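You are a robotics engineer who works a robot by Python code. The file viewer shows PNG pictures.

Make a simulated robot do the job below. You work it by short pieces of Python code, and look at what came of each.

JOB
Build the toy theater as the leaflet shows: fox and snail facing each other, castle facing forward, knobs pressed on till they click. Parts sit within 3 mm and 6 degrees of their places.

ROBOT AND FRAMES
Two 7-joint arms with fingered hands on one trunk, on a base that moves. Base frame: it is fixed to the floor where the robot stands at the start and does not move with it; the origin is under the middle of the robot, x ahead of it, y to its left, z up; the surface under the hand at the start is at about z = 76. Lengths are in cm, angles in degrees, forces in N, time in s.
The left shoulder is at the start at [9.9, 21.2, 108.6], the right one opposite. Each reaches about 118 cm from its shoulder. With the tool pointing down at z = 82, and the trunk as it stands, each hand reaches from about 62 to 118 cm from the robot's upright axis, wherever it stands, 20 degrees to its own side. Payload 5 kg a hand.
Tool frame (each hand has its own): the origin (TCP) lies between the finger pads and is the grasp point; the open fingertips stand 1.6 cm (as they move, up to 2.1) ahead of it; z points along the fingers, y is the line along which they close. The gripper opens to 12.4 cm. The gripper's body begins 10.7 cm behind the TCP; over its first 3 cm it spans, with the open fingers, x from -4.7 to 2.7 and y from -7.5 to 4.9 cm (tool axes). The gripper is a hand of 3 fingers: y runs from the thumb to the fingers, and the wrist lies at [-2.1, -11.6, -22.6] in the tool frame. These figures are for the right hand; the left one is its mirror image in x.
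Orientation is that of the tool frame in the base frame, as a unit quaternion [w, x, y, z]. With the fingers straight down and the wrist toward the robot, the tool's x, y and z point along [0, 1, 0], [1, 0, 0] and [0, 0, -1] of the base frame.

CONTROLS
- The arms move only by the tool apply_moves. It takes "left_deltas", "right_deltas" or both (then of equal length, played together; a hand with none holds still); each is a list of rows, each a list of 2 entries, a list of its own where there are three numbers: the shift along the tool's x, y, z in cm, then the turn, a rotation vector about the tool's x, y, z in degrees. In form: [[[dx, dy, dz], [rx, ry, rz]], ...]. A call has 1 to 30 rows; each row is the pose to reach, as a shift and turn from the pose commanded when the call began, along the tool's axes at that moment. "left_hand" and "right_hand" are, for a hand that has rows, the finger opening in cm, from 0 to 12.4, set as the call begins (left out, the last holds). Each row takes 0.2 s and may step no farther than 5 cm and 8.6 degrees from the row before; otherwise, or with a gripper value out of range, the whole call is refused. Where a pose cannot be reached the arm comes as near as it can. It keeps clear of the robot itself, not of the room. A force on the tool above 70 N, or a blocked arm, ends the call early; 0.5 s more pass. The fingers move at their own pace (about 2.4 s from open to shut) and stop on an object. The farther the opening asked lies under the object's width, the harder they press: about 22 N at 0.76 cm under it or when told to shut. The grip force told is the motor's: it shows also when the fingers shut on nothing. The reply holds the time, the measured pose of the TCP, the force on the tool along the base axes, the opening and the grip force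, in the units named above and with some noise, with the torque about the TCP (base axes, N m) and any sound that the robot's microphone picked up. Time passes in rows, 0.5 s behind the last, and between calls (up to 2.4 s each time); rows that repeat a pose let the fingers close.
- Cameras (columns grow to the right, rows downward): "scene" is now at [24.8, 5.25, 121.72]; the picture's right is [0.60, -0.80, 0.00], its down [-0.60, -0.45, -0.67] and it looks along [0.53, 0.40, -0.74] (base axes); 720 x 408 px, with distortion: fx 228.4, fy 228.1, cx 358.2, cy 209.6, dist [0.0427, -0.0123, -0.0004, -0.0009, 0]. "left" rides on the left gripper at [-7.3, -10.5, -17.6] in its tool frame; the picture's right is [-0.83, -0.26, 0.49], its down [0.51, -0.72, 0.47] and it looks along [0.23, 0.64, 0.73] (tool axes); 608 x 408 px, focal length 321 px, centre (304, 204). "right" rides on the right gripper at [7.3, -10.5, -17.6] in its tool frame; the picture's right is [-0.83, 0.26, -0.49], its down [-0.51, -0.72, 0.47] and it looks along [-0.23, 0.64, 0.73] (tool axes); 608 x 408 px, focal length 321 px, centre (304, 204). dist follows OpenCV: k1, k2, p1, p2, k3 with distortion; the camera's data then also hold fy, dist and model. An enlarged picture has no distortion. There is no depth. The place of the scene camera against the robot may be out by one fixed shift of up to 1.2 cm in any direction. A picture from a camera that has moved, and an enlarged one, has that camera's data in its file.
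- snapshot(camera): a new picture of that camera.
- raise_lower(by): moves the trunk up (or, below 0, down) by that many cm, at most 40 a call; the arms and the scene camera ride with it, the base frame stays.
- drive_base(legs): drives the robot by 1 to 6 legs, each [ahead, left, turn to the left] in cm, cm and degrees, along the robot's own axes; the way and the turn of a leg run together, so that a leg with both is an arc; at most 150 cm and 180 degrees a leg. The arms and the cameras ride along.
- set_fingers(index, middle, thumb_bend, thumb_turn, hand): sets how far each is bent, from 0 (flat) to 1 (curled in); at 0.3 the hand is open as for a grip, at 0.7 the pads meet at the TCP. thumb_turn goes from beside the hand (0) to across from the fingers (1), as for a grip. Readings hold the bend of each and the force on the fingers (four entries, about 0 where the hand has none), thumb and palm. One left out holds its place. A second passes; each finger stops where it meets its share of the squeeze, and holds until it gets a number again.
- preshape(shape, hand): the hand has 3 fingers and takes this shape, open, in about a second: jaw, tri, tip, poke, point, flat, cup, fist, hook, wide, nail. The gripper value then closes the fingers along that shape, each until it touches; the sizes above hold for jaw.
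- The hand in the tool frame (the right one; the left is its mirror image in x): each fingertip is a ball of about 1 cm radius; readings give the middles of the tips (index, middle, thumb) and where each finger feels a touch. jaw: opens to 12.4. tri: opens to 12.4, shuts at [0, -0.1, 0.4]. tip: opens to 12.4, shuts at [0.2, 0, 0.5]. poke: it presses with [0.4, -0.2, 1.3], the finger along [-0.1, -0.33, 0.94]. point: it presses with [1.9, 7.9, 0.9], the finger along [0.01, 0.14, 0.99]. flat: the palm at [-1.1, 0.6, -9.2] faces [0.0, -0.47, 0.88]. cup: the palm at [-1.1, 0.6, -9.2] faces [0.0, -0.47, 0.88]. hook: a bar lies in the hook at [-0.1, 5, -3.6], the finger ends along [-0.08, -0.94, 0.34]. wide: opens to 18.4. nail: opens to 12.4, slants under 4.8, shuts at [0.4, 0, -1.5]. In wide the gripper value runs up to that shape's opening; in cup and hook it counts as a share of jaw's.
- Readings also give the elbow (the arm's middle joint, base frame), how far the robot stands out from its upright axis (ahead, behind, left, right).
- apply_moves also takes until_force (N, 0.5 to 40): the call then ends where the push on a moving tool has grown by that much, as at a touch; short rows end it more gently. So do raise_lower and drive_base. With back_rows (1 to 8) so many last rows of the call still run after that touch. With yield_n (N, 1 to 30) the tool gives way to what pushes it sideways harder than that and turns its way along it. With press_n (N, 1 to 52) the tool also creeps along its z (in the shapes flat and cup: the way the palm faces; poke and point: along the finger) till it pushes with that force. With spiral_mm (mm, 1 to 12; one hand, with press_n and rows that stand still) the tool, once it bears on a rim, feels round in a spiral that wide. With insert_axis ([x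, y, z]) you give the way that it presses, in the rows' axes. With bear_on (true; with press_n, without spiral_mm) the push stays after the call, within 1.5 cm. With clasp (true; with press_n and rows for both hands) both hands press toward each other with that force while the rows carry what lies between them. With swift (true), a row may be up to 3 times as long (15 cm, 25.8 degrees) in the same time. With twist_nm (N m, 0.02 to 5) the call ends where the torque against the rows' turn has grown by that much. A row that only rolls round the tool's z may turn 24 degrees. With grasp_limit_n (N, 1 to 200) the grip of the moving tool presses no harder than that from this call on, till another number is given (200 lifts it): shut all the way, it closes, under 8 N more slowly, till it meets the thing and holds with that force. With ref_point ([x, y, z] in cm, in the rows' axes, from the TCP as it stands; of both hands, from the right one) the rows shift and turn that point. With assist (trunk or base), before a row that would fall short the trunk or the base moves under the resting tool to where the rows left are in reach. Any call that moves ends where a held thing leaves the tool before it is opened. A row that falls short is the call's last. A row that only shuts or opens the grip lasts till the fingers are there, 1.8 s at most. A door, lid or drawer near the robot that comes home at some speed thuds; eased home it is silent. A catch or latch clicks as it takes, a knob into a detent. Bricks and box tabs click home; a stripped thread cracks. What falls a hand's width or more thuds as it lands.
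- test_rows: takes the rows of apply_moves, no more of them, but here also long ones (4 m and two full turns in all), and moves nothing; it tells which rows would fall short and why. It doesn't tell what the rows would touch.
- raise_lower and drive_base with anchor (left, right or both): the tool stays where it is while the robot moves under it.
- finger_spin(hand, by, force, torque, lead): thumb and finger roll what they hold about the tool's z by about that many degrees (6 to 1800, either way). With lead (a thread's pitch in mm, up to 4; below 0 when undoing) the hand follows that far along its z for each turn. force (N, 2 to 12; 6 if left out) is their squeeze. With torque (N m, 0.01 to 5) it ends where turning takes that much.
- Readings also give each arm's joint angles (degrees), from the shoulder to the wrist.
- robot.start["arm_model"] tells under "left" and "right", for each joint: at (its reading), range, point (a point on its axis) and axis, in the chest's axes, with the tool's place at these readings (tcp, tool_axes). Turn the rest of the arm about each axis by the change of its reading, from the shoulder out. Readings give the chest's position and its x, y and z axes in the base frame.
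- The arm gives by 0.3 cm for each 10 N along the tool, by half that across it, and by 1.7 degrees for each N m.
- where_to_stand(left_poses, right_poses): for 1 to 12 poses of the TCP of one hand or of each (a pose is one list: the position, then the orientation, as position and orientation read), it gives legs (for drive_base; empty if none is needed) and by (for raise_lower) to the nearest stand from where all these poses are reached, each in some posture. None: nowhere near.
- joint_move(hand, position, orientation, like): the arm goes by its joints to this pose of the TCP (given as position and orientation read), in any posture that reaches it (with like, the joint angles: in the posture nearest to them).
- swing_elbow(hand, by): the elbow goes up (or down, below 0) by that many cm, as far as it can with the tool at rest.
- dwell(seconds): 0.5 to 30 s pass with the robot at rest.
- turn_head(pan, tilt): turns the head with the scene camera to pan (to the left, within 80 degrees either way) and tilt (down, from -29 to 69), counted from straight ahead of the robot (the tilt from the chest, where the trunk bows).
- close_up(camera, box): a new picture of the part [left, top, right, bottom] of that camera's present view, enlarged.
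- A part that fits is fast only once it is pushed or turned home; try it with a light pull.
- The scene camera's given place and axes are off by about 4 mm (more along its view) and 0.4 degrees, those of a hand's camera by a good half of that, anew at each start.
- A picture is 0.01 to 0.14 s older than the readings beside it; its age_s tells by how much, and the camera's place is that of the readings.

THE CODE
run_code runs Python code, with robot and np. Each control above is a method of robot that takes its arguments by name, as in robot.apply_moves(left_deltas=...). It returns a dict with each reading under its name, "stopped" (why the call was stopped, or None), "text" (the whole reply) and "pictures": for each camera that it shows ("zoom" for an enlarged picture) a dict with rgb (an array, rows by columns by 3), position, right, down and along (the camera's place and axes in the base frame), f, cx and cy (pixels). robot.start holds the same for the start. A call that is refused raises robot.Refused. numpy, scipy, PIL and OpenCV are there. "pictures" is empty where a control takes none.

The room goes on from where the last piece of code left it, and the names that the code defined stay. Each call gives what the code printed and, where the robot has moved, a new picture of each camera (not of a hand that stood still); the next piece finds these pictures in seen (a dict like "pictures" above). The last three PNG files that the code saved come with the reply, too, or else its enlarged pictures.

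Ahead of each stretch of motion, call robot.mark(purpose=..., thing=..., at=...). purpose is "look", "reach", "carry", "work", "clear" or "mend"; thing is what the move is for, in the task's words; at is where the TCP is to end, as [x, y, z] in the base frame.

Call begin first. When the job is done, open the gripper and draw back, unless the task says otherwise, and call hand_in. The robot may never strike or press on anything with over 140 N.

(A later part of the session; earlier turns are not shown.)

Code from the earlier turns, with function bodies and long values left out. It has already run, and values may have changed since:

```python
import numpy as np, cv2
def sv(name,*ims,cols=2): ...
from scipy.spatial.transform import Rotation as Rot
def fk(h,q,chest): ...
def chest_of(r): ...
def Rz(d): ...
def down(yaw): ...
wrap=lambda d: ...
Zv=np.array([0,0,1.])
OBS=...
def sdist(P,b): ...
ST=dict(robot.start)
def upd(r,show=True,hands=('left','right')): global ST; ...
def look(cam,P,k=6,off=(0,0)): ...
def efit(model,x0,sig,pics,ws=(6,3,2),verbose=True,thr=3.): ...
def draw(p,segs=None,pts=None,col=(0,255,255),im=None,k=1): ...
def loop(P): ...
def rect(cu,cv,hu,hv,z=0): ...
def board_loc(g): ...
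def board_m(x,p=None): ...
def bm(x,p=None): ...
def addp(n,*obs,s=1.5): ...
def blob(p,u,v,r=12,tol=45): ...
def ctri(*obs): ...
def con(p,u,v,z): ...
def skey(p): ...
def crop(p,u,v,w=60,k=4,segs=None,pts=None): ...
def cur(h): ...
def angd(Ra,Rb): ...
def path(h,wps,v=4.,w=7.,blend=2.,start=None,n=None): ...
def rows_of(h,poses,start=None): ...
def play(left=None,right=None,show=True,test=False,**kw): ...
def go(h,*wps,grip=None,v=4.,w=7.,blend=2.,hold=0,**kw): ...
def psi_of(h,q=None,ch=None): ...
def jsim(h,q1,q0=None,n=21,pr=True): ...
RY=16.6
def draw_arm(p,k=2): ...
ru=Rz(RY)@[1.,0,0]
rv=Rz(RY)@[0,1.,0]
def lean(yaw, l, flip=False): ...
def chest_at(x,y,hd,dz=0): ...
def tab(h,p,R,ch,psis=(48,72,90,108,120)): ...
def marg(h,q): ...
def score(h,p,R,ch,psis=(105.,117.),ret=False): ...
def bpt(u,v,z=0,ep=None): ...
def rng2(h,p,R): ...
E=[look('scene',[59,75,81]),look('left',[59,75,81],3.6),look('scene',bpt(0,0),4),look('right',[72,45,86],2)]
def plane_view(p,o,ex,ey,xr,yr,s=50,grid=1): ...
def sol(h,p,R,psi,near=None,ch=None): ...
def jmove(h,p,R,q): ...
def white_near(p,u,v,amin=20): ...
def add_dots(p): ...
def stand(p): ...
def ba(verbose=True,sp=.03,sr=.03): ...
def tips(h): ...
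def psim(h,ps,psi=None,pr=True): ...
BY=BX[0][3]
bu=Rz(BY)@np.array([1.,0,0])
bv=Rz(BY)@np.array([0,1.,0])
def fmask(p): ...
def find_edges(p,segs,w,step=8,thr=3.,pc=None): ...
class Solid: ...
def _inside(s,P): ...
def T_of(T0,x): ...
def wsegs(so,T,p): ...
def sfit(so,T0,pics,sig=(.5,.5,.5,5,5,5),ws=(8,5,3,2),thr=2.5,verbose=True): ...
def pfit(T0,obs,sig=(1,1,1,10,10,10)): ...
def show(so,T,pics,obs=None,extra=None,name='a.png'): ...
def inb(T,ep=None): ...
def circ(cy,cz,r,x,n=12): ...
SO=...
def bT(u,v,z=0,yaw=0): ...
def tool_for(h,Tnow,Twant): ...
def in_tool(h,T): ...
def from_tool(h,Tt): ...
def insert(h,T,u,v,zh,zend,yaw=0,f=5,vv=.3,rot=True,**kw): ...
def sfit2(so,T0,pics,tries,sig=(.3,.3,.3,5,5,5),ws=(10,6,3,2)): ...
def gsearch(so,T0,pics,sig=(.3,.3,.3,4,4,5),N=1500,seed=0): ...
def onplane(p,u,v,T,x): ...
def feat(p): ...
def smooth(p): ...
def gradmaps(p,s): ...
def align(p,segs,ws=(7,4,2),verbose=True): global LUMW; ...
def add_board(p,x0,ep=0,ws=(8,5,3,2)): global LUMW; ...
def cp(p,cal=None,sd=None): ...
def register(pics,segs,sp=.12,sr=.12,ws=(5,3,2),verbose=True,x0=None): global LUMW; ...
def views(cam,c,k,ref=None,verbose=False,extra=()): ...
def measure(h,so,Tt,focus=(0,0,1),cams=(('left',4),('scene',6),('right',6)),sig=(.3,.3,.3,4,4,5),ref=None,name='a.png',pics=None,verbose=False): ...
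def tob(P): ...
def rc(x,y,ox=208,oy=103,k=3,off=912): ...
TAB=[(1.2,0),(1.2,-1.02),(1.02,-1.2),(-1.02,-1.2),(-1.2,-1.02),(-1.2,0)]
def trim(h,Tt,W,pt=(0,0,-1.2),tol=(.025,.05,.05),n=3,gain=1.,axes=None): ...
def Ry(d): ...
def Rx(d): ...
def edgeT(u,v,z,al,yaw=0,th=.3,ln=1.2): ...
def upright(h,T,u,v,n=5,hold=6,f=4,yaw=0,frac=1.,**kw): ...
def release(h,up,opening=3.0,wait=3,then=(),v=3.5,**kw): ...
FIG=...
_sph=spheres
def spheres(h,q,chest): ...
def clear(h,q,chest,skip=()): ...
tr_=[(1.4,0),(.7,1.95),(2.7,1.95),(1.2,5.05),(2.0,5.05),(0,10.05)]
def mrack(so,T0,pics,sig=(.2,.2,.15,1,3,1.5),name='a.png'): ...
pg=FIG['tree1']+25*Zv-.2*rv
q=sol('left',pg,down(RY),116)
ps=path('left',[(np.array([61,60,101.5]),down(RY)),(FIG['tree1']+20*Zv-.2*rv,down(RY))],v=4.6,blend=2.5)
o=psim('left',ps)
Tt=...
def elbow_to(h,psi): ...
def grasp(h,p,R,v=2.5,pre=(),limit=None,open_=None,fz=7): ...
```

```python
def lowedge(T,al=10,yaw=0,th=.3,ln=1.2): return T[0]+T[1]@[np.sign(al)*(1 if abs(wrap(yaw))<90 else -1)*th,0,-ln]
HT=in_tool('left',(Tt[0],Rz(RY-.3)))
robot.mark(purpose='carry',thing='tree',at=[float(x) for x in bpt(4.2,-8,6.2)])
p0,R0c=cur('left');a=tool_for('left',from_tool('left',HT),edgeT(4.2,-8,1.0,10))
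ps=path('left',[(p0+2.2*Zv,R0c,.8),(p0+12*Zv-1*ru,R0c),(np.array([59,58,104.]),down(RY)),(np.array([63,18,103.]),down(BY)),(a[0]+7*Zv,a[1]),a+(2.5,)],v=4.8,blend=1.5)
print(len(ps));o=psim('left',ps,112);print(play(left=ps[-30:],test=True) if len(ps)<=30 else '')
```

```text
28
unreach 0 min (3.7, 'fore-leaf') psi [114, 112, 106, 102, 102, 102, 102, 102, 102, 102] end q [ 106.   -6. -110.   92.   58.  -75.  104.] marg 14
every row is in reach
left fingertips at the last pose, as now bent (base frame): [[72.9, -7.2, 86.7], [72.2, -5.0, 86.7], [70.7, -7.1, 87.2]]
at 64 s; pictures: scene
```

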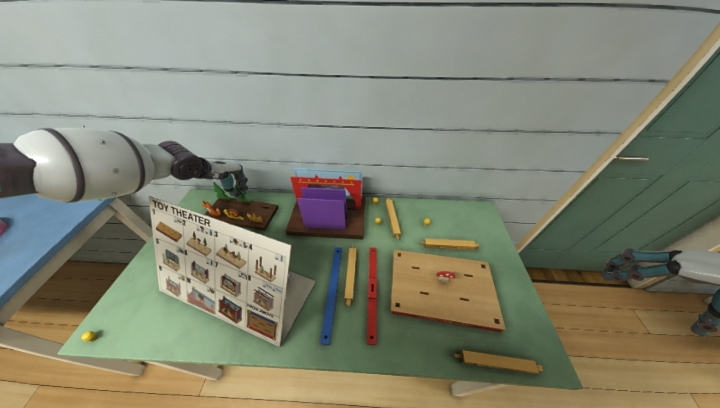

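```python
r=play(left=ps+[ps[-1]]);tips('left')
Tm,G=measure('left',SO['tree'],HT,sig=(.3,.3,.25,3,4,5),focus=(0,0,1.5),cams=(('left',3.5),('scene',6),('right',5)))
print('low edge',tob(lowedge(Tm)))
```

```text
t 70.2 stopped None {'left_touch': [[-0.9, 0.37, 0.45], [1.7, 0.34, 0.48], [0.03, -0.09, 0.4]], "left joints allow a turn about the tool's z of": [190.0, -90.0]}
  left p [71.66, -6.68, 87.24] F [-0.7, -0.5, -0.2] T [0.01, 0.02, 0.0] gap 0.05 gf 22.2 el [49.32, 34.68, 116.22] q [92.9, -2.5, -96.5, 92.3, 45.8, -87.0, 94.7]
  err left [-0.55 -0.1  -0.01] [ 0.01  0.11 -0.37] psi 82 clear (7.3, 'upper-leaf')
  tips [[-0.85, 1.03, 0.55], [1.6, 0.99, 0.51], [-0.05, -0.99, 0.32]] ff [13.6, 7.6, 0.0, 0.0, 21.3, 0.0] {'left_touch': [[-0.9, 0.37, 0.45], [1.7, 0.34, 0.48], [0.03, -0.09, 0.4]]}
in board [ 3.49 -8.04  2.4 ] [-0.81 12.77  1.18] [97, 71, 108]
low edge [ 3.51 -8.06  1.16]
at 70 s; pictures: scene, left, a.png
```

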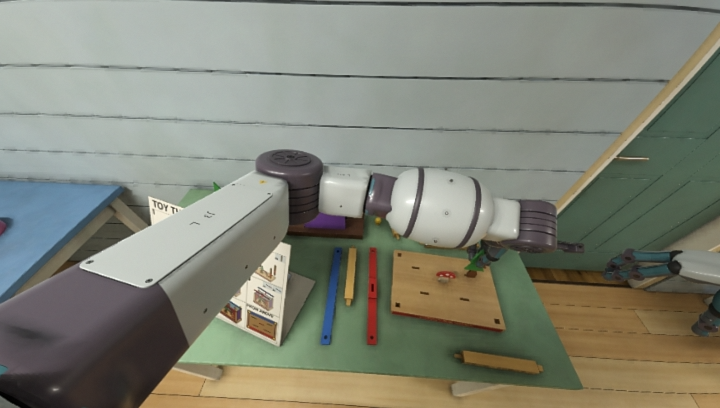

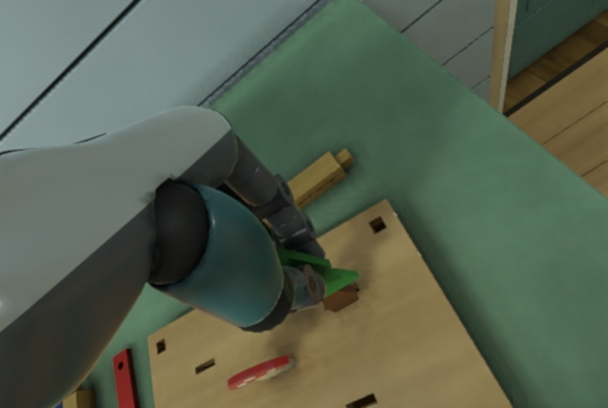

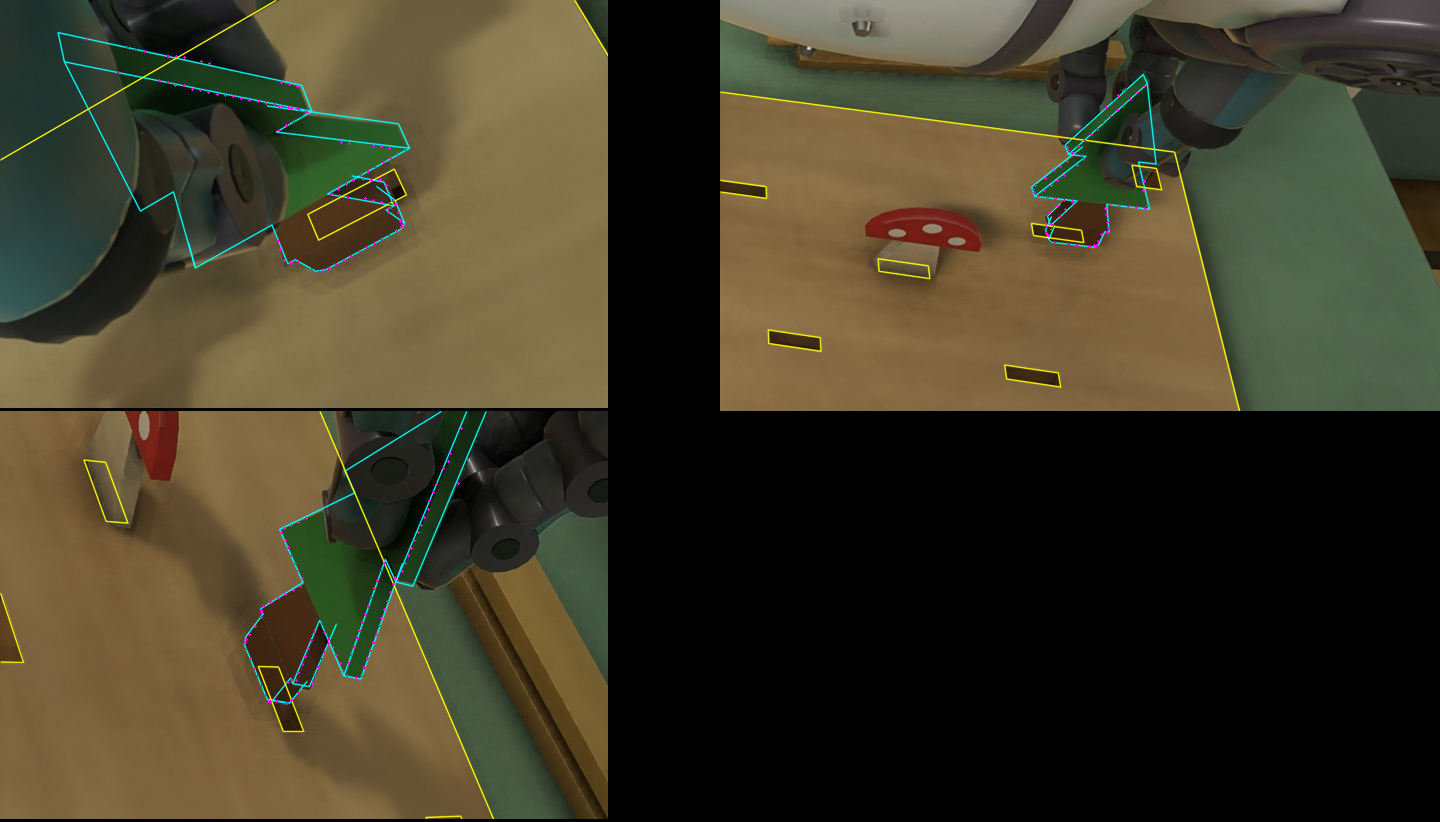

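```python
def edge_in(h,T,u,v,al=10,yaw=0,slide=.55,f=2,th=.3,ln=1.2,z=0):
    HT=in_tool(h,T);s=np.sign(al)
    a=tool_for(h,T,edgeT(u+.08*s,v,z+.12,al,yaw,th,ln))
    go(h,a,v=.5,w=3,blend=0,hold=1,show=False);T=from_tool(h,HT);le=lowedge(T,al,yaw,th,ln);print('low edge',tob(le),ST[h+'_fingertips'])
    p,R=cur(h);e=bpt(u+.08*s,v,0)-le;e[2]=0
    ps=[(p+e,R)]*2+[(p+e+bu*x*s,R) for x in np.linspace(.1,slide,5)];ps+=[ps[-1]]*2
    r=play(**{h:ps},press_n=f);tips(h);print('by readings',tob(lowedge(from_tool(h,HT),al,yaw,th,ln)));return HT
HT=edge_in('left',Tm,4.2,-8)
Tm,G=measure('left',SO['tree'],HT,sig=(.3,.2,.2,3,4,5),focus=(0,0,1.5),cams=(('left',3.5),('scene',6),('right',5)))
print('low edge',tob(lowedge(Tm)))
```

```text
low edge [ 4.35 -8.18  0.24] [[-0.85, 1.03, 0.55], [1.6, 0.99, 0.51], [-0.05, -0.99, 0.32]]
t 73.1 stopped None {'left_mean force': [-0.49, 0.12, 1.87], 'left_touch': [[-0.94, 0.37, 0.39], [1.59, 0.34, 0.39], [0.02, -0.16, 0.4]], 'right_mean force': [0.1, 0.5, -0.18], "left joints allow a turn about the tool's z of": [180.0, -90.0]}
  left p [72.59, -6.25, 86.16] F [0.8, 0.0, 3.2] T [-0.03, -0.01, 0.02] gap 0.06 gf 22.0 el [47.83, 34.4, 113.11] q [88.9, -2.1, -93.9, 92.0, 39.0, -88.8, 91.2]
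  err left [-0.    0.14 -0.21] [ 0.01 -0.    0.07] psi 77 clear (3.8, 'upper-leaf')
  tips [[-0.85, 1.03, 0.55], [1.6, 0.99, 0.51], [-0.05, -0.99, 0.32]] ff [14.0, 7.9, 0.1, 0.0, 22.5, 0.0] {'left_touch': [[-0.94, 0.37, 0.39], [1.59, 0.34, 0.39], [0.02, -0.16, 0.4]]}
by readings [ 4.87 -7.87  0.03]
in board [ 4.41 -7.8   1.27] [ 0.34 13.64 -0.29] [116, 65, 116]
low edge [ 4.41 -7.79  0.04]
at 73 s; pictures: scene, left, a.png
```

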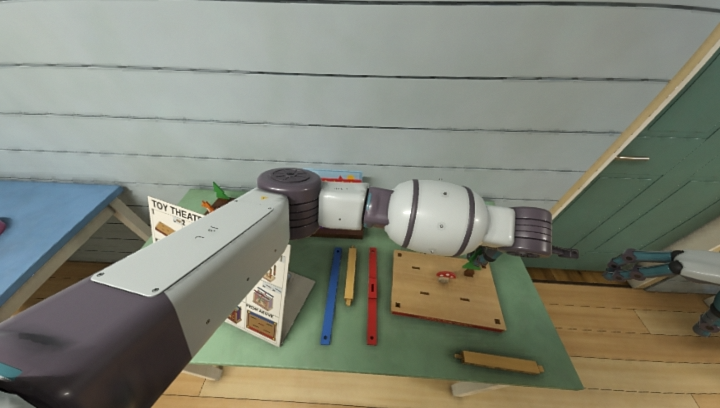

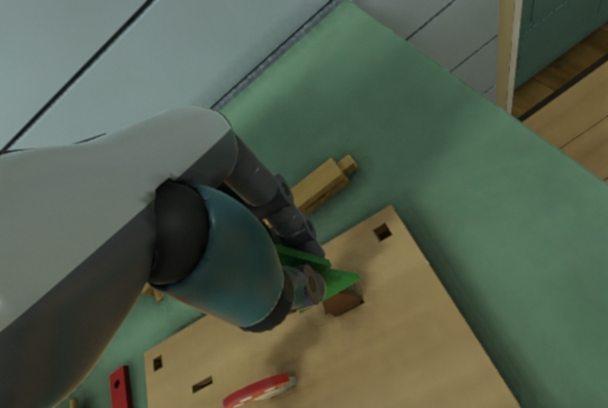

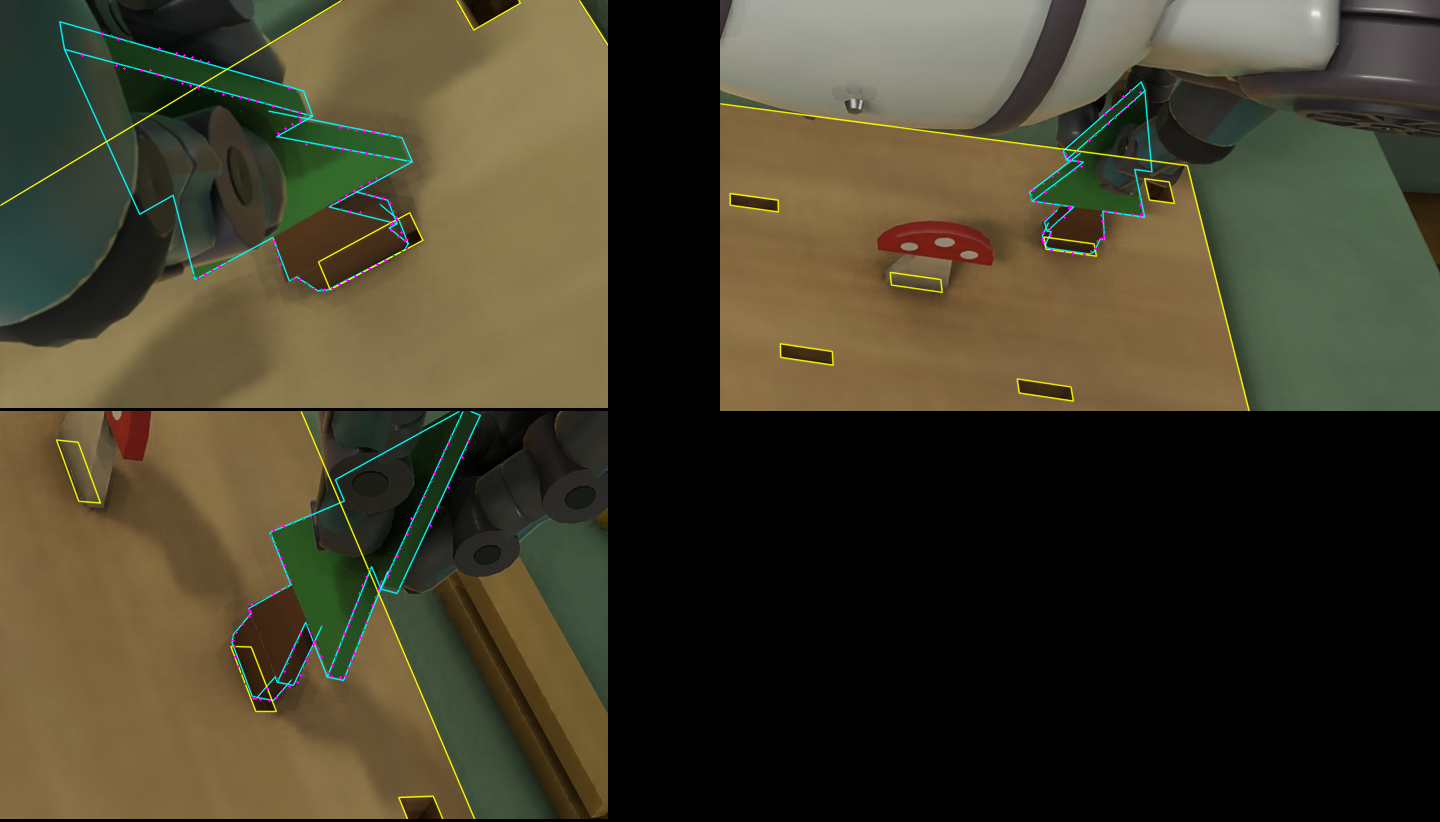

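```python
elbow_to('left',102)
HT=in_tool('left',Tm) if False else HT
Tm,G=measure(None,SO['tree'],Tm,sig=(.2,.2,.2,2,3,4),focus=(0,0,1.5),cams=(('left',3.5),('scene',6),('right',5)))
le=tob(lowedge(Tm));print('low edge',le)
HT=in_tool('left',Tm);p,R=cur('left');dv=-8-le[1]
ps=[(p+bv*(dv+np.sign(dv)*.05)*s+bu*.1*s,R) for s in (.33,.67,1)];ps+=[ps[-1]]*4
r=play(left=ps,press_n=2.5);tips('left')
Tm,G=measure('left',SO['tree'],HT,sig=(.2,.2,.2,2,3,4),focus=(0,0,1.5),cams=(('left',3.5),('scene',6),('right',5)))
print('low edge',tob(lowedge(Tm)))
```

```text
t 74.5 stopped None {'left_touch': [[-0.88, 0.4, 0.34], [1.58, 0.35, 0.38], [-0.02, -0.21, 0.43]]}
  left p [72.54, -6.29, 86.15] F [1.0, 0.0, 2.8] T [-0.06, 0.04, -0.02] gap 0.04 gf 21.9 el [51.19, 32.98, 124.7] q [103.9, -5.2, -109.4, 91.9, 52.4, -76.8, 103.1]
  by 12.6 psi 99
in board [ 4.53 -7.78  1.3 ] [-0.16 12.57  0.22] [110, 70, 115]
low edge [ 4.57 -7.78  0.07]
t 76.0 stopped None {'left_mean force': [0.13, 0.49, 2.1], 'left_touch': [[-0.91, 0.37, 0.42], [1.68, 0.33, 0.38], [-0.03, -0.24, 0.48]], 'right_mean force': [-0.11, 0.06, -0.16], "left joints allow a turn about the tool's z of": [180.0, -80.0]}
  left p [72.62, -6.52, 86.31] F [-0.2, -0.4, 2.6] T [0.02, 0.02, -0.01] gap 0.02 gf 21.6 el [51.23, 32.47, 124.25] q [103.7, -5.5, -109.2, 91.5, 52.4, -76.9, 102.8]
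  err left [-0.1  -0.01  0.16] [-0.11  0.06 -0.25] psi 99 clear (15.6, 'upper-leaf')
  tips [[-0.85, 1.03, 0.55], [1.56, 0.86, 0.45], [0.05, -0.95, 0.27]] ff [14.3, 8.9, 0.1, 0.0, 23.2, 0.0] {'left_touch': [[-0.91, 0.37, 0.42], [1.68, 0.33, 0.38], [-0.03, -0.24, 0.48]]}
in board [ 4.57 -8.09  1.34] [-0.28 12.27  0.18] [105, 68, 107]
low edge [ 4.61 -8.09  0.1 ]
at 76 s; pictures: scene, a.png
```

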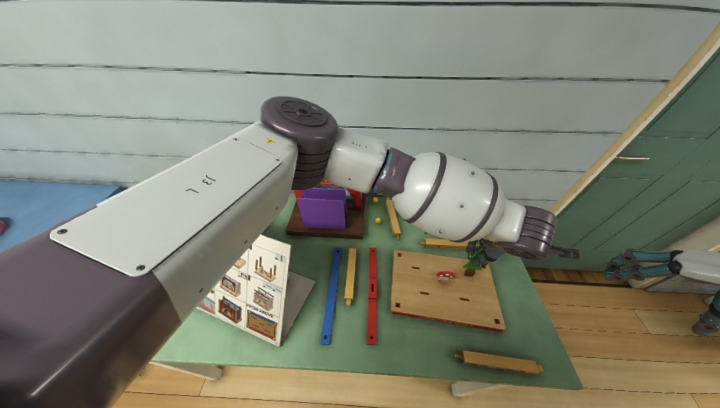

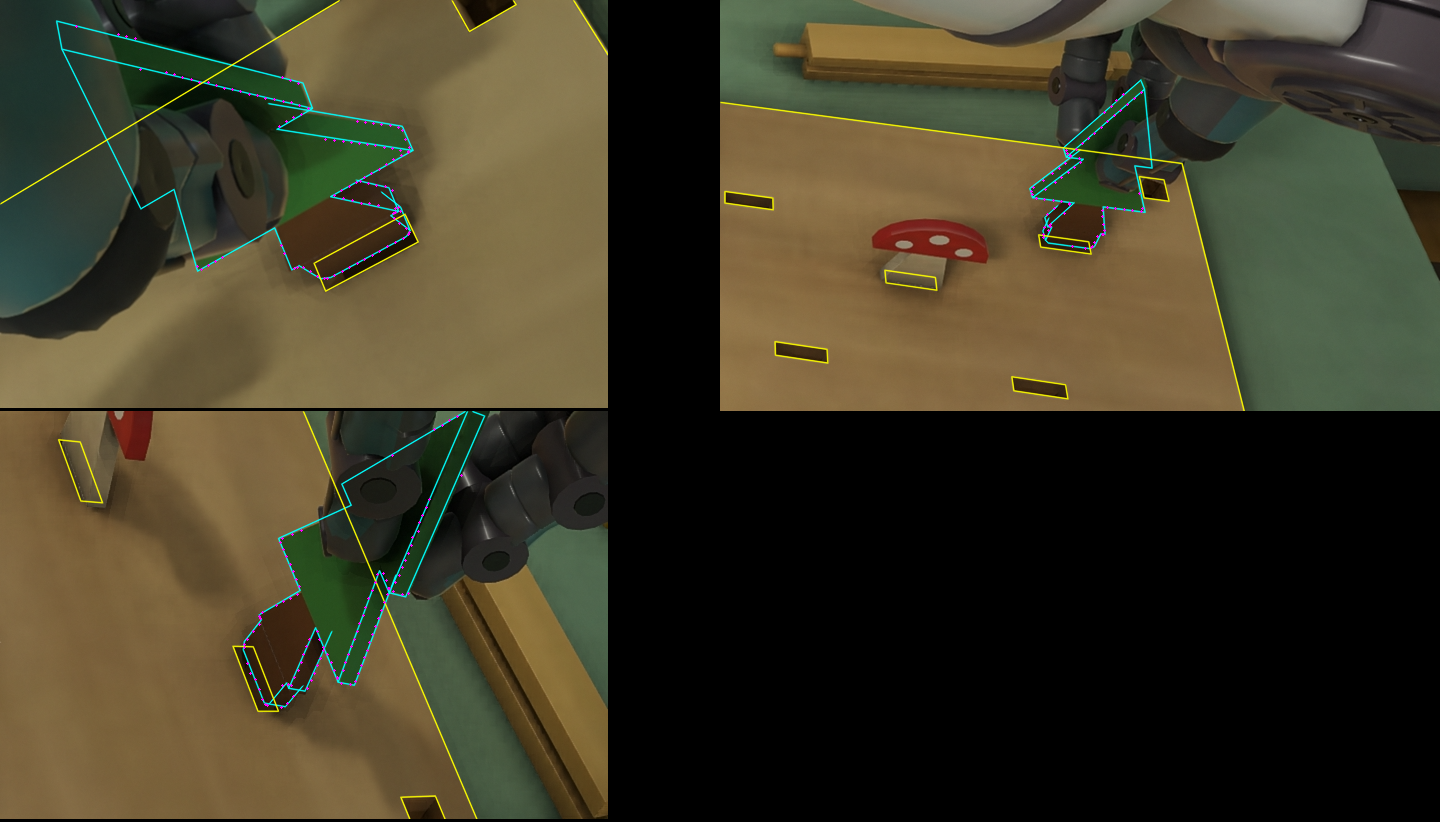

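```python
HT=in_tool('left',Tm);p,R=cur('left')
us=[-.15,-.3,-.45,-.6,-.7,-.7,-.6,-.45,-.3,-.2,-.15,-.15,-.15]
ps=[(p+bu*x+bv*.05,R) for x in us]
r=play(left=ps,press_n=2.5);tips('left')
Tm,G=measure('left',SO['tree'],HT,sig=(.25,.2,.2,2,3,4),focus=(0,0,1.5),cams=(('left',3.5),('scene',6),('right',5)))
print('low edge',tob(lowedge(Tm)))
```

```text
t 78.8 stopped None {'left_mean force': [-0.11, -0.5, 2.42], 'left_touch': [[-0.87, 0.19, 0.39], [1.7, 0.34, 0.34], [0.02, -0.29, 0.38]], 'right_mean force': [-0.07, 0.75, 0.04], "left joints allow a turn about the tool's z of": [180.0, -90.0]}
  left p [72.52, -6.45, 86.02] F [0.2, -0.4, 2.3] T [-0.02, 0.05, -0.03] gap 0.04 gf 22.4 el [51.62, 32.85, 124.08] q [103.5, -5.4, -109.1, 91.7, 52.1, -77.1, 102.8]
  err left [ 0.06  0.07 -0.29] [0.14 0.19 0.08] psi 99 clear (15.4, 'upper-leaf')
  tips [[-0.92, 0.97, 0.35], [1.56, 0.86, 0.45], [0.05, -0.95, 0.27]] ff [14.2, 8.5, 0.0, 0.0, 23.4, 0.0] {'left_touch': [[-0.87, 0.19, 0.39], [1.7, 0.34, 0.34], [0.02, -0.29, 0.38]]}
in board [ 4.4  -8.05  1.16] [-0.4  12.34 -0.5 ] [105, 68, 111]
low edge [ 4.43 -8.06 -0.08]
at 79 s; pictures: scene, a.png
```

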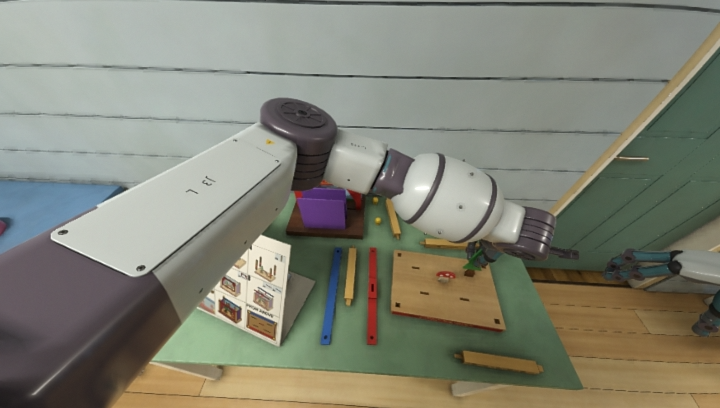

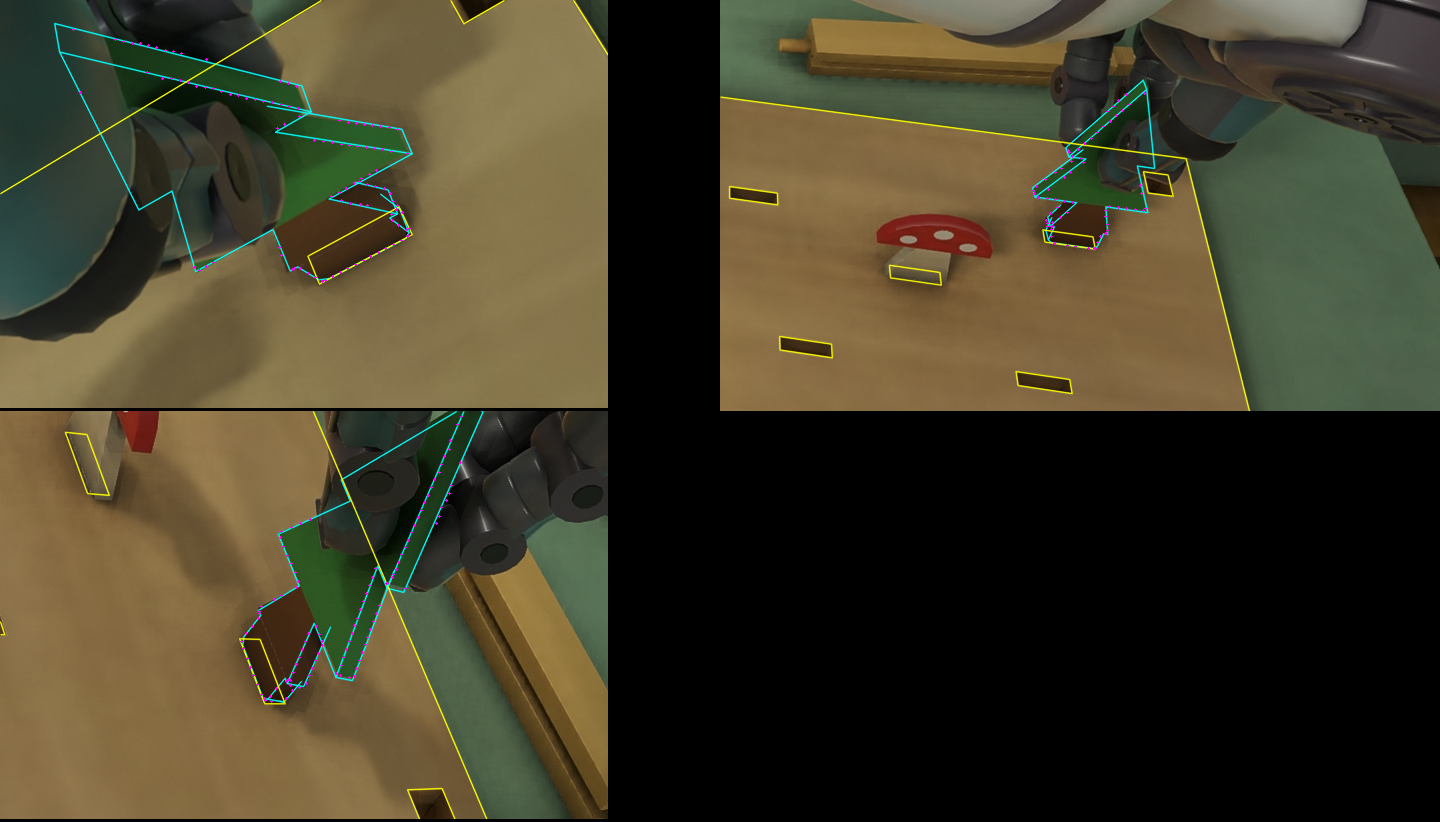

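```python
HT=in_tool('left',Tm);p,R=cur('left')
ps=[(p+bu*x+bv*.03,R) for x in (.12,.24,.36,.4,.4,.4)]
r=play(left=ps,press_n=2.5);tips('left')
Tm,G=measure('left',SO['tree'],HT,sig=(.25,.2,.2,2,3,4),focus=(0,0,1.5),cams=(('left',3.5),('scene',6),('right',5)))
le=tob(lowedge(Tm));print('low edge',le)
if le[2]<-.2:
    HT=in_tool('left',Tm);r=upright('left',Tm,4.2,-8,frac=.97,hold=5)
    Tm,G=measure('left',SO['tree'],HT,sig=(.2,.2,.2,2,3,3),focus=(0,0,2),cams=(('left',3.5),('right',5)))
```

```text
t 80.4 stopped None {'left_mean force': [-1.09, -0.15, 0.64], 'left_touch': [[-0.82, 0.3, 0.46], [1.6, 0.34, 0.41], [-0.05, -0.35, 0.44]], 'right_mean force': [0.31, 0.07, 0.05], "left joints allow a turn about the tool's z of": [180.0, -80.0]}
  left p [72.98, -6.38, 85.7] F [-0.1, -0.5, 0.6] T [-0.06, 0.08, 0.01] gap 0.0 gf 21.5 el [51.36, 32.79, 123.63] q [103.1, -5.5, -109.1, 90.9, 52.0, -76.7, 102.3]
  err left [ 0.09 -0.09 -0.32] [-0.09  0.07  0.01] psi 99 clear (15.1, 'upper-leaf')
  tips [[-0.83, 0.98, 0.5], [1.64, 0.97, 0.54], [0.01, -1.02, 0.46]] ff [13.1, 8.4, 0.0, 0.1, 22.6, 0.1] {'left_touch': [[-0.82, 0.3, 0.46], [1.6, 0.34, 0.41], [-0.05, -0.35, 0.44]]}
in board [ 4.49 -8.03  0.87] [-0.17 15.27 -0.39] [115, 65, 116]
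low edge [ 4.47 -8.04 -0.36]
t 82.7 stopped None {'left_mean force': [-1.18, -0.35, 1.47], 'left_touch': [[-0.9, 0.29, 0.41], [1.44, 0.34, 0.41], [0.01, -0.29, 0.4]], 'right_mean force': [-0.1, 0.16, 0.18], "left joints allow a turn about the tool's z of": [100.0, -80.0]}
  left p [71.28, -6.98, 85.13] F [-1.9, -0.6, 4.0] T [0.01, 0.08, -0.03] gap 0.08 gf 21.9 el [51.45, 30.71, 123.33] q [102.9, -8.1, -114.7, 97.3, 36.5, -84.8, 115.1]
  err left [-0.01 -0.02 -0.83] [ 0.13 -0.35 -0.08] psi 102 clear (15.1, 'upper-leaf')
  tips [[-0.83, 0.98, 0.5], [1.6, 0.87, 0.49], [-0.03, -1.12, 0.31]] ff [13.3, 9.5, 0.0, 0.1, 24.1, 0.1] {'left_touch': [[-0.9, 0.29, 0.41], [1.44, 0.34, 0.41], [0.01, -0.29, 0.4]]}
in board [ 4.21 -7.99  0.12] [-0.6   1.81 -0.6 ] [99, 102]
at 83 s; pictures: scene, left, a.png
```

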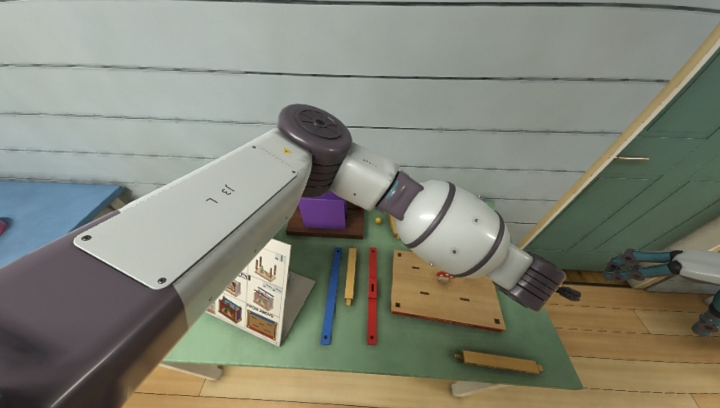

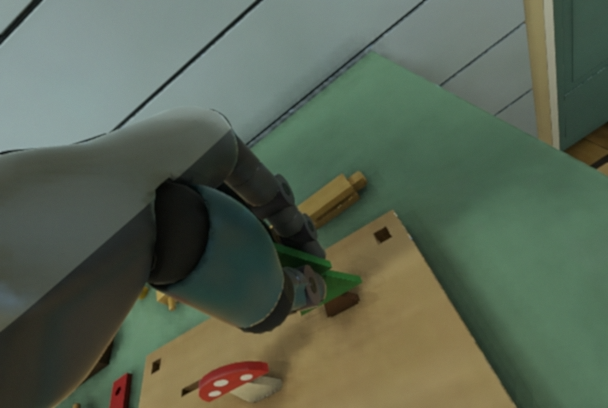

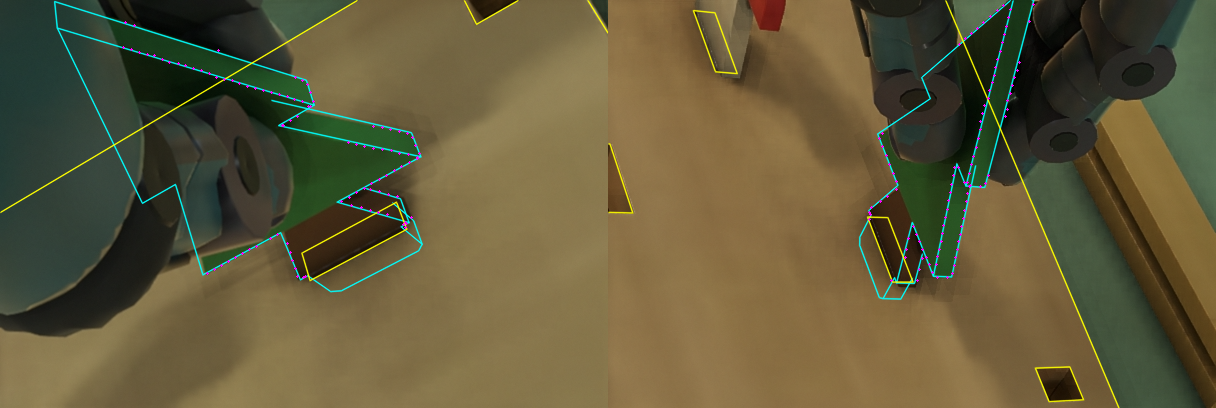

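```python
T2r=Tt[0]+8.6*rv
robot.mark(purpose='clear',thing='tree',at=[70,-4,96])
p,R=cur('left')
ps=[(p,R)]*3+path('left',[(p+7*Zv,R,2.5),(np.array([65,12,101.]),down(BY)),(np.array([60,60,101.5]),down(RY)),(T2r+17*Zv-.3*rv,down(RY-.3))],v=4.8,blend=1.5);print(len(ps))
r=play(left=ps[:7],left_hand=3.0,show=False) if len(ps)>30 else None
robot.mark(purpose='reach',thing='tree',at=[float(x) for x in T2r+6.2*Zv])
r=play(left=ps[7:] if len(ps)>30 else ps,left_hand=3.0)
Tt2=mrack(SO['tree'],(T2r,Rz(RY-.3)),[look('left',T2r+5*Zv,3),look('scene',T2r+5*Zv,6),E[0],E[1]])
for psi in (100,106,112):
    q=sol('left',Tt2[0]+6.2*Zv,down(RY),psi);print(psi,np.round(q),clear('left',q,chest_of(ST)))
```

```text
28
t 90.4 stopped None {"left joints allow a turn about the tool's z of": [80.0, -170.0]}
  left p [59.73, 85.69, 94.61] F [0.4, 0.3, -0.3] T [0.02, 0.01, -0.01] gap 2.99 gf 0.0 el [7.24, 70.52, 126.96] q [98.8, 69.2, -91.6, 76.7, 87.0, -40.4, 3.3]
  err left [-0.16 -0.04 -0.34] [-0.25  0.05  0.21] psi 97 clear (10.9, 'hand-wall')
at [59.87 85.95 77.94] [-0.97  0.87 -0.93] [90, 54, 56, 58]
100 [ 87.  65. -87.  70.  87. -33.   1.] (3.1, 'fore-leaf')
106 [ 95.  65. -99.  70.  91. -29.   1.] (3.6, 'fore-leaf')
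112 [ 103.   64. -111.   70.   97.  -26.    0.] (4.1, 'fore-leaf')
at 90 s; pictures: scene, left, a.png
```

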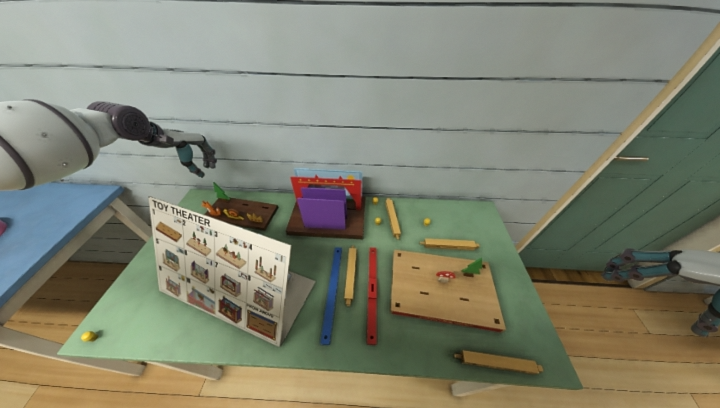

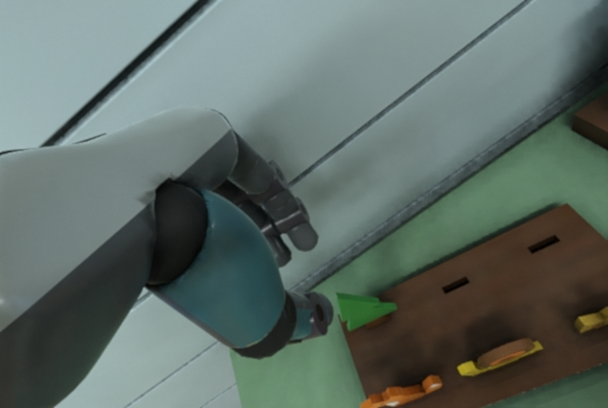

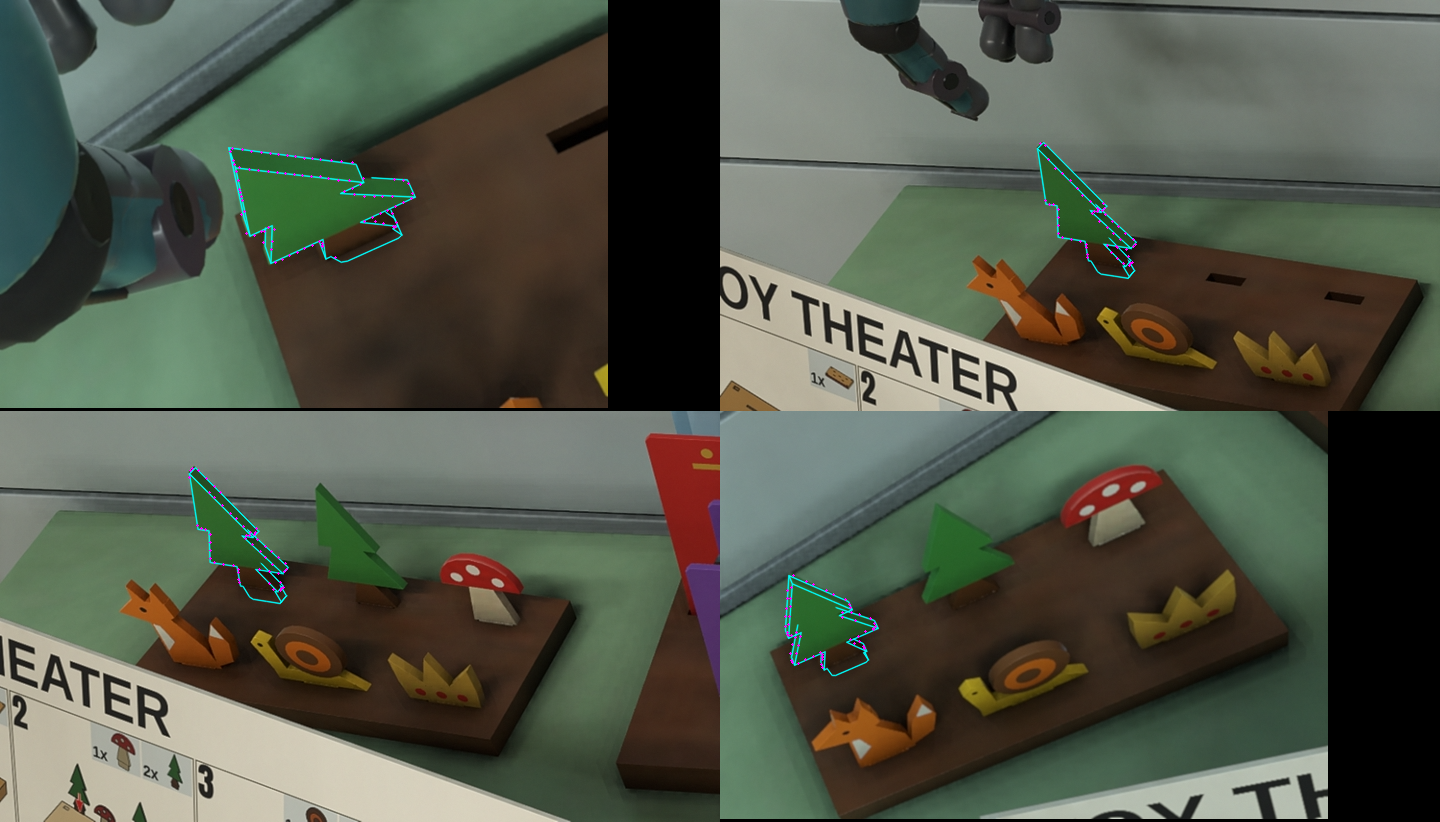

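```python
CMD={}
def cmd(h): return CMD.get(h) or cur(h)
_upd=upd
def rows_of(h,poses,start=None):
    p0,R0_=start or cmd(h)
    return [[np.round(R0_.T@(p-p0),4).tolist(),np.round(Rot.from_matrix(R0_.T@R).as_rotvec(degrees=True),3).tolist()] for p,R in poses]
_path=path
def path(h,wps,v=4.,w=7.,blend=2.,start=None,n=None): return _path(h,wps,v,w,blend,start or cmd(h),n)
def fuse(h,tgt,a=.35,press=None):
    p,R=cur(h);dp=p-tgt[0];dr=Rot.from_matrix(R@tgt[1].T).as_rotvec()
    if np.linalg.norm(dr)>np.radians(1.5): CMD.pop(h,None);return
    q=tgt[0].copy()
    if press is not None: q=q+press*(dp@press);dp=p-q
    CMD[h]=(q+(a if np.linalg.norm(dp)<.45 else .85)*dp,Rot.from_rotvec(dr*a).as_matrix()@tgt[1])
def play(left=None,right=None,show=True,test=False,**kw):
    n=max(len(left or []),len(right or []));a={};hs=[(h,ps) for h,ps in (('left',left),('right',right)) if ps]
    for h,ps in hs: a[h+'_deltas']=rows_of(h,list(ps)+[ps[-1]]*(n-len(ps)))
    if test: return robot.test_rows(**a)['text']
    R0s={h:cmd(h)[1] for h,_ in hs}
    r=robot.apply_moves(**a,**kw);upd(r,False)
    ex={k:v for k,v in r.items() if k not in robot.start and k!='pictures' and not any(s in k for s in('touch','joints allow','right_mean' if len(hs)==1 and hs[0][0]=='left' else 'left_mean' if len(hs)==1 else '##','stopped in'))}
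    if show or r['stopped']: print('t',r['t'],r['stopped'],ex)
    for h,ps in hs:
        if show: print('  %s p'%h,ST[h+'_position'],'F',ST[h+'_contact_force'],'gap',ST[h+'_finger_gap'],'err',cur(h)[0]-ps[-1][0],'%.1f'%angd(cur(h)[1],ps[-1][1]),'psi',psi_of(h),clear(h,ST[h+'_joint angles'],chest_of(ST)),np.round(ST[h+'_joint angles']).astype(int))
        if r['stopped'] or 'spiral_mm' in kw or 'yield_n' in kw: CMD.pop(h,None)
        else:
            ax=None
            if 'press_n' in kw:
                ax=R0s[h]@np.array(kw['insert_axis']) if 'insert_axis' in kw else cur(h)[1][:,2];ax=ax/np.linalg.norm(ax)
            fuse(h,ps[-1],press=ax)
    return r
_jm=jmove
def jmove(h,p,R,q): r=_jm(h,p,R,q);CMD.pop(h,None);fuse(h,(np.array(p,float),R));return r
def grasp(h,p,R,v=2.5,pre=(),limit=None,open_=None,fz=7):
    ps=path(h,list(pre)+[(p,R,v)],blend=1.5);o=psim(h,ps)
    kw={} if open_ is None else {h+'_hand':open_}
    r=play(**{h:ps},until_force=fz,**kw)
    if r['stopped']: return False
    kw={} if limit is None else {'grasp_limit_n':limit}
    r=play(**{h:[cmd(h)]},**{h+'_hand':0},**kw,show=False);print('  gap',ST[h+'_finger_gap'],'gf',ST[h+'_grasp_force'],'F',ST[h+'_contact_force']);tips(h);return True
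def tips(h): print('  tips',ST[h+'_fingertips'],'ff',[ST[h+'_finger forces'][i] for i in(0,1,4)])
elbow_to('left',112)
ok=grasp('left',Tt2[0]+6.2*Zv-.3*rv+.1*ru,down(RY-.5))
if ok and ST['left_finger forces'][4]>5:
    HT=in_tool('left',(Tt2[0],Rz(RY-.5)@Ry(1.5)))
    robot.mark(purpose='carry',thing='tree',at=[float(x) for x in bpt(4.2,8,6.2)])
    p0,R0c=cmd('left');a=tool_for('left',from_tool('left',HT),edgeT(4.2,8,1.0,10))
    ps=path('left',[(p0+2.2*Zv,R0c,.8),(p0+12*Zv-1*ru,R0c),(np.array([59,60,104.]),down(RY)),(np.array([63,24,103.]),down(BY)),(a[0]+7*Zv,a[1]),a+(2.5,)],v=4.8,blend=1.5)
    o=psim('left',ps,100);k=len(ps)-4
    r=play(left=ps[:k]);tips('left')
    q=sol('left',*a,psi_of('left')-6);print('at the slot',clear('left',q,chest_of(ST)))
```

```text
t 92.0 stopped None {}
  left p [59.69, 85.72, 94.57] F [0.0, -1.1, -0.3] T [-0.03, 0.01, 0.02] gap 2.99 gf 0.1 el [9.19, 70.45, 132.82] q [120.6, 66.6, -123.3, 76.8, 98.2, -31.2, 2.9]
  by 6.3 psi 112
unreach 0 min (4.3, 'fore-leaf') psi [112, 116] end q [ 107.   63. -119.   70.  101.  -23.   -1.] marg 24
t 96.7 None {}
  left p [60.1, 85.77, 84.22] F [-0.5, 0.3, -0.1] gap 2.99 err [0.05 0.08 0.08] 0.2 psi 116 (4.4, 'fore-leaf') [ 108   63 -120   70  102  -23   -2]
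  gap 0.22 gf 22.1 F [0.3, -0.3, 0.3]
  tips [[-0.81, 0.81, 0.44], [1.56, 0.83, 0.47], [0.05, -1.43, 0.32]] ff [3.9, 2.6, 6.4]
unreach 0 min (4.3, 'fore-leaf') psi [112, 110, 104, 100, 100, 100, 100, 100, 100] end q [ 106.   14. -110.  110.   49.  -76.  103.] marg 15
t 104.0 None {}
  left p [66.61, 10.45, 95.2] F [-0.1, -0.5, -0.1] gap 0.02 err [ 0.11 -0.06 -0.16] 0.2 psi 105 (17.6, 'fing-panels') [ 115   16 -110  115   56  -76  104]
  tips [[-0.97, 0.77, 0.49], [1.56, 0.83, 0.47], [0.03, -1.19, 0.3]] ff [12.1, 8.3, 20.6]
at the slot (12.4, 'fore-leaf')
at 104 s; pictures: scene, left
```

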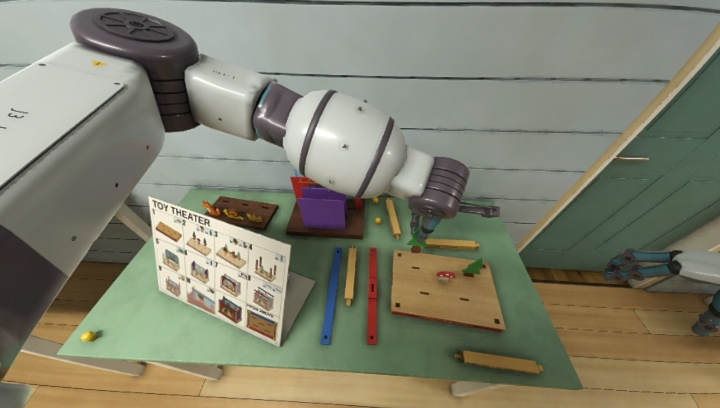

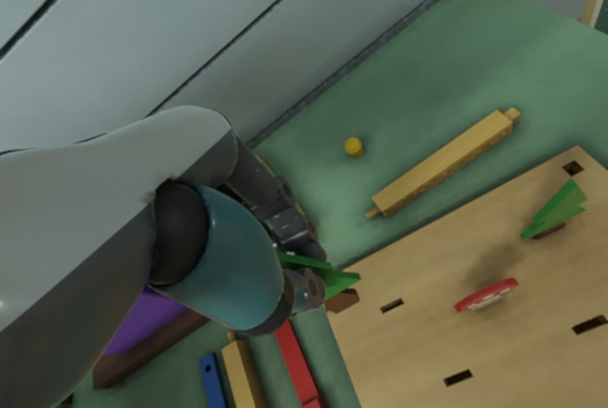

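```python
CAMS=(('left',3.5),('scene',6),('right',5))
Tm,G=measure('left',SO['tree'],HT,sig=(.3,.3,.25,3,4,5),focus=(0,0,1.5),cams=CAMS,name='b.png')
HT=in_tool('left',Tm)
a=tool_for('left',Tm,edgeT(4.2,8,.45,10))
r=go('left',(a[0]+2*Zv,a[1],2.5),a+(1.,),blend=1,hold=1);tips('left')
Tm,G=measure('left',SO['tree'],HT,sig=(.15,.15,.15,2,2,3),focus=(0,0,1.5),cams=CAMS,name='a.png')
print('low edge',tob(lowedge(Tm)))
import os;os.remove('b.png')
```

```text
in board [ 4.3   9.82 10.1 ] [-1.18  9.36  1.45] [102, 76, 0]
t 106.2 None {}
  left p [67.07, 8.57, 86.57] F [0.3, -0.2, -1.4] gap 0.02 err [-0.05  0.02 -0.2 ] 0.3 psi 105 (13.7, 'fore-leaf') [ 109   12 -114  109   50  -73  105]
  tips [[-0.97, 0.77, 0.49], [1.56, 0.83, 0.47], [0.03, -1.19, 0.3]] ff [12.1, 8.3, 20.5]
in board [4.   8.12 1.55] [ 0.22  9.83 -0.47] [110, 60, 103]
low edge [4.09 8.12 0.32]
at 106 s; pictures: scene, left, a.png
```

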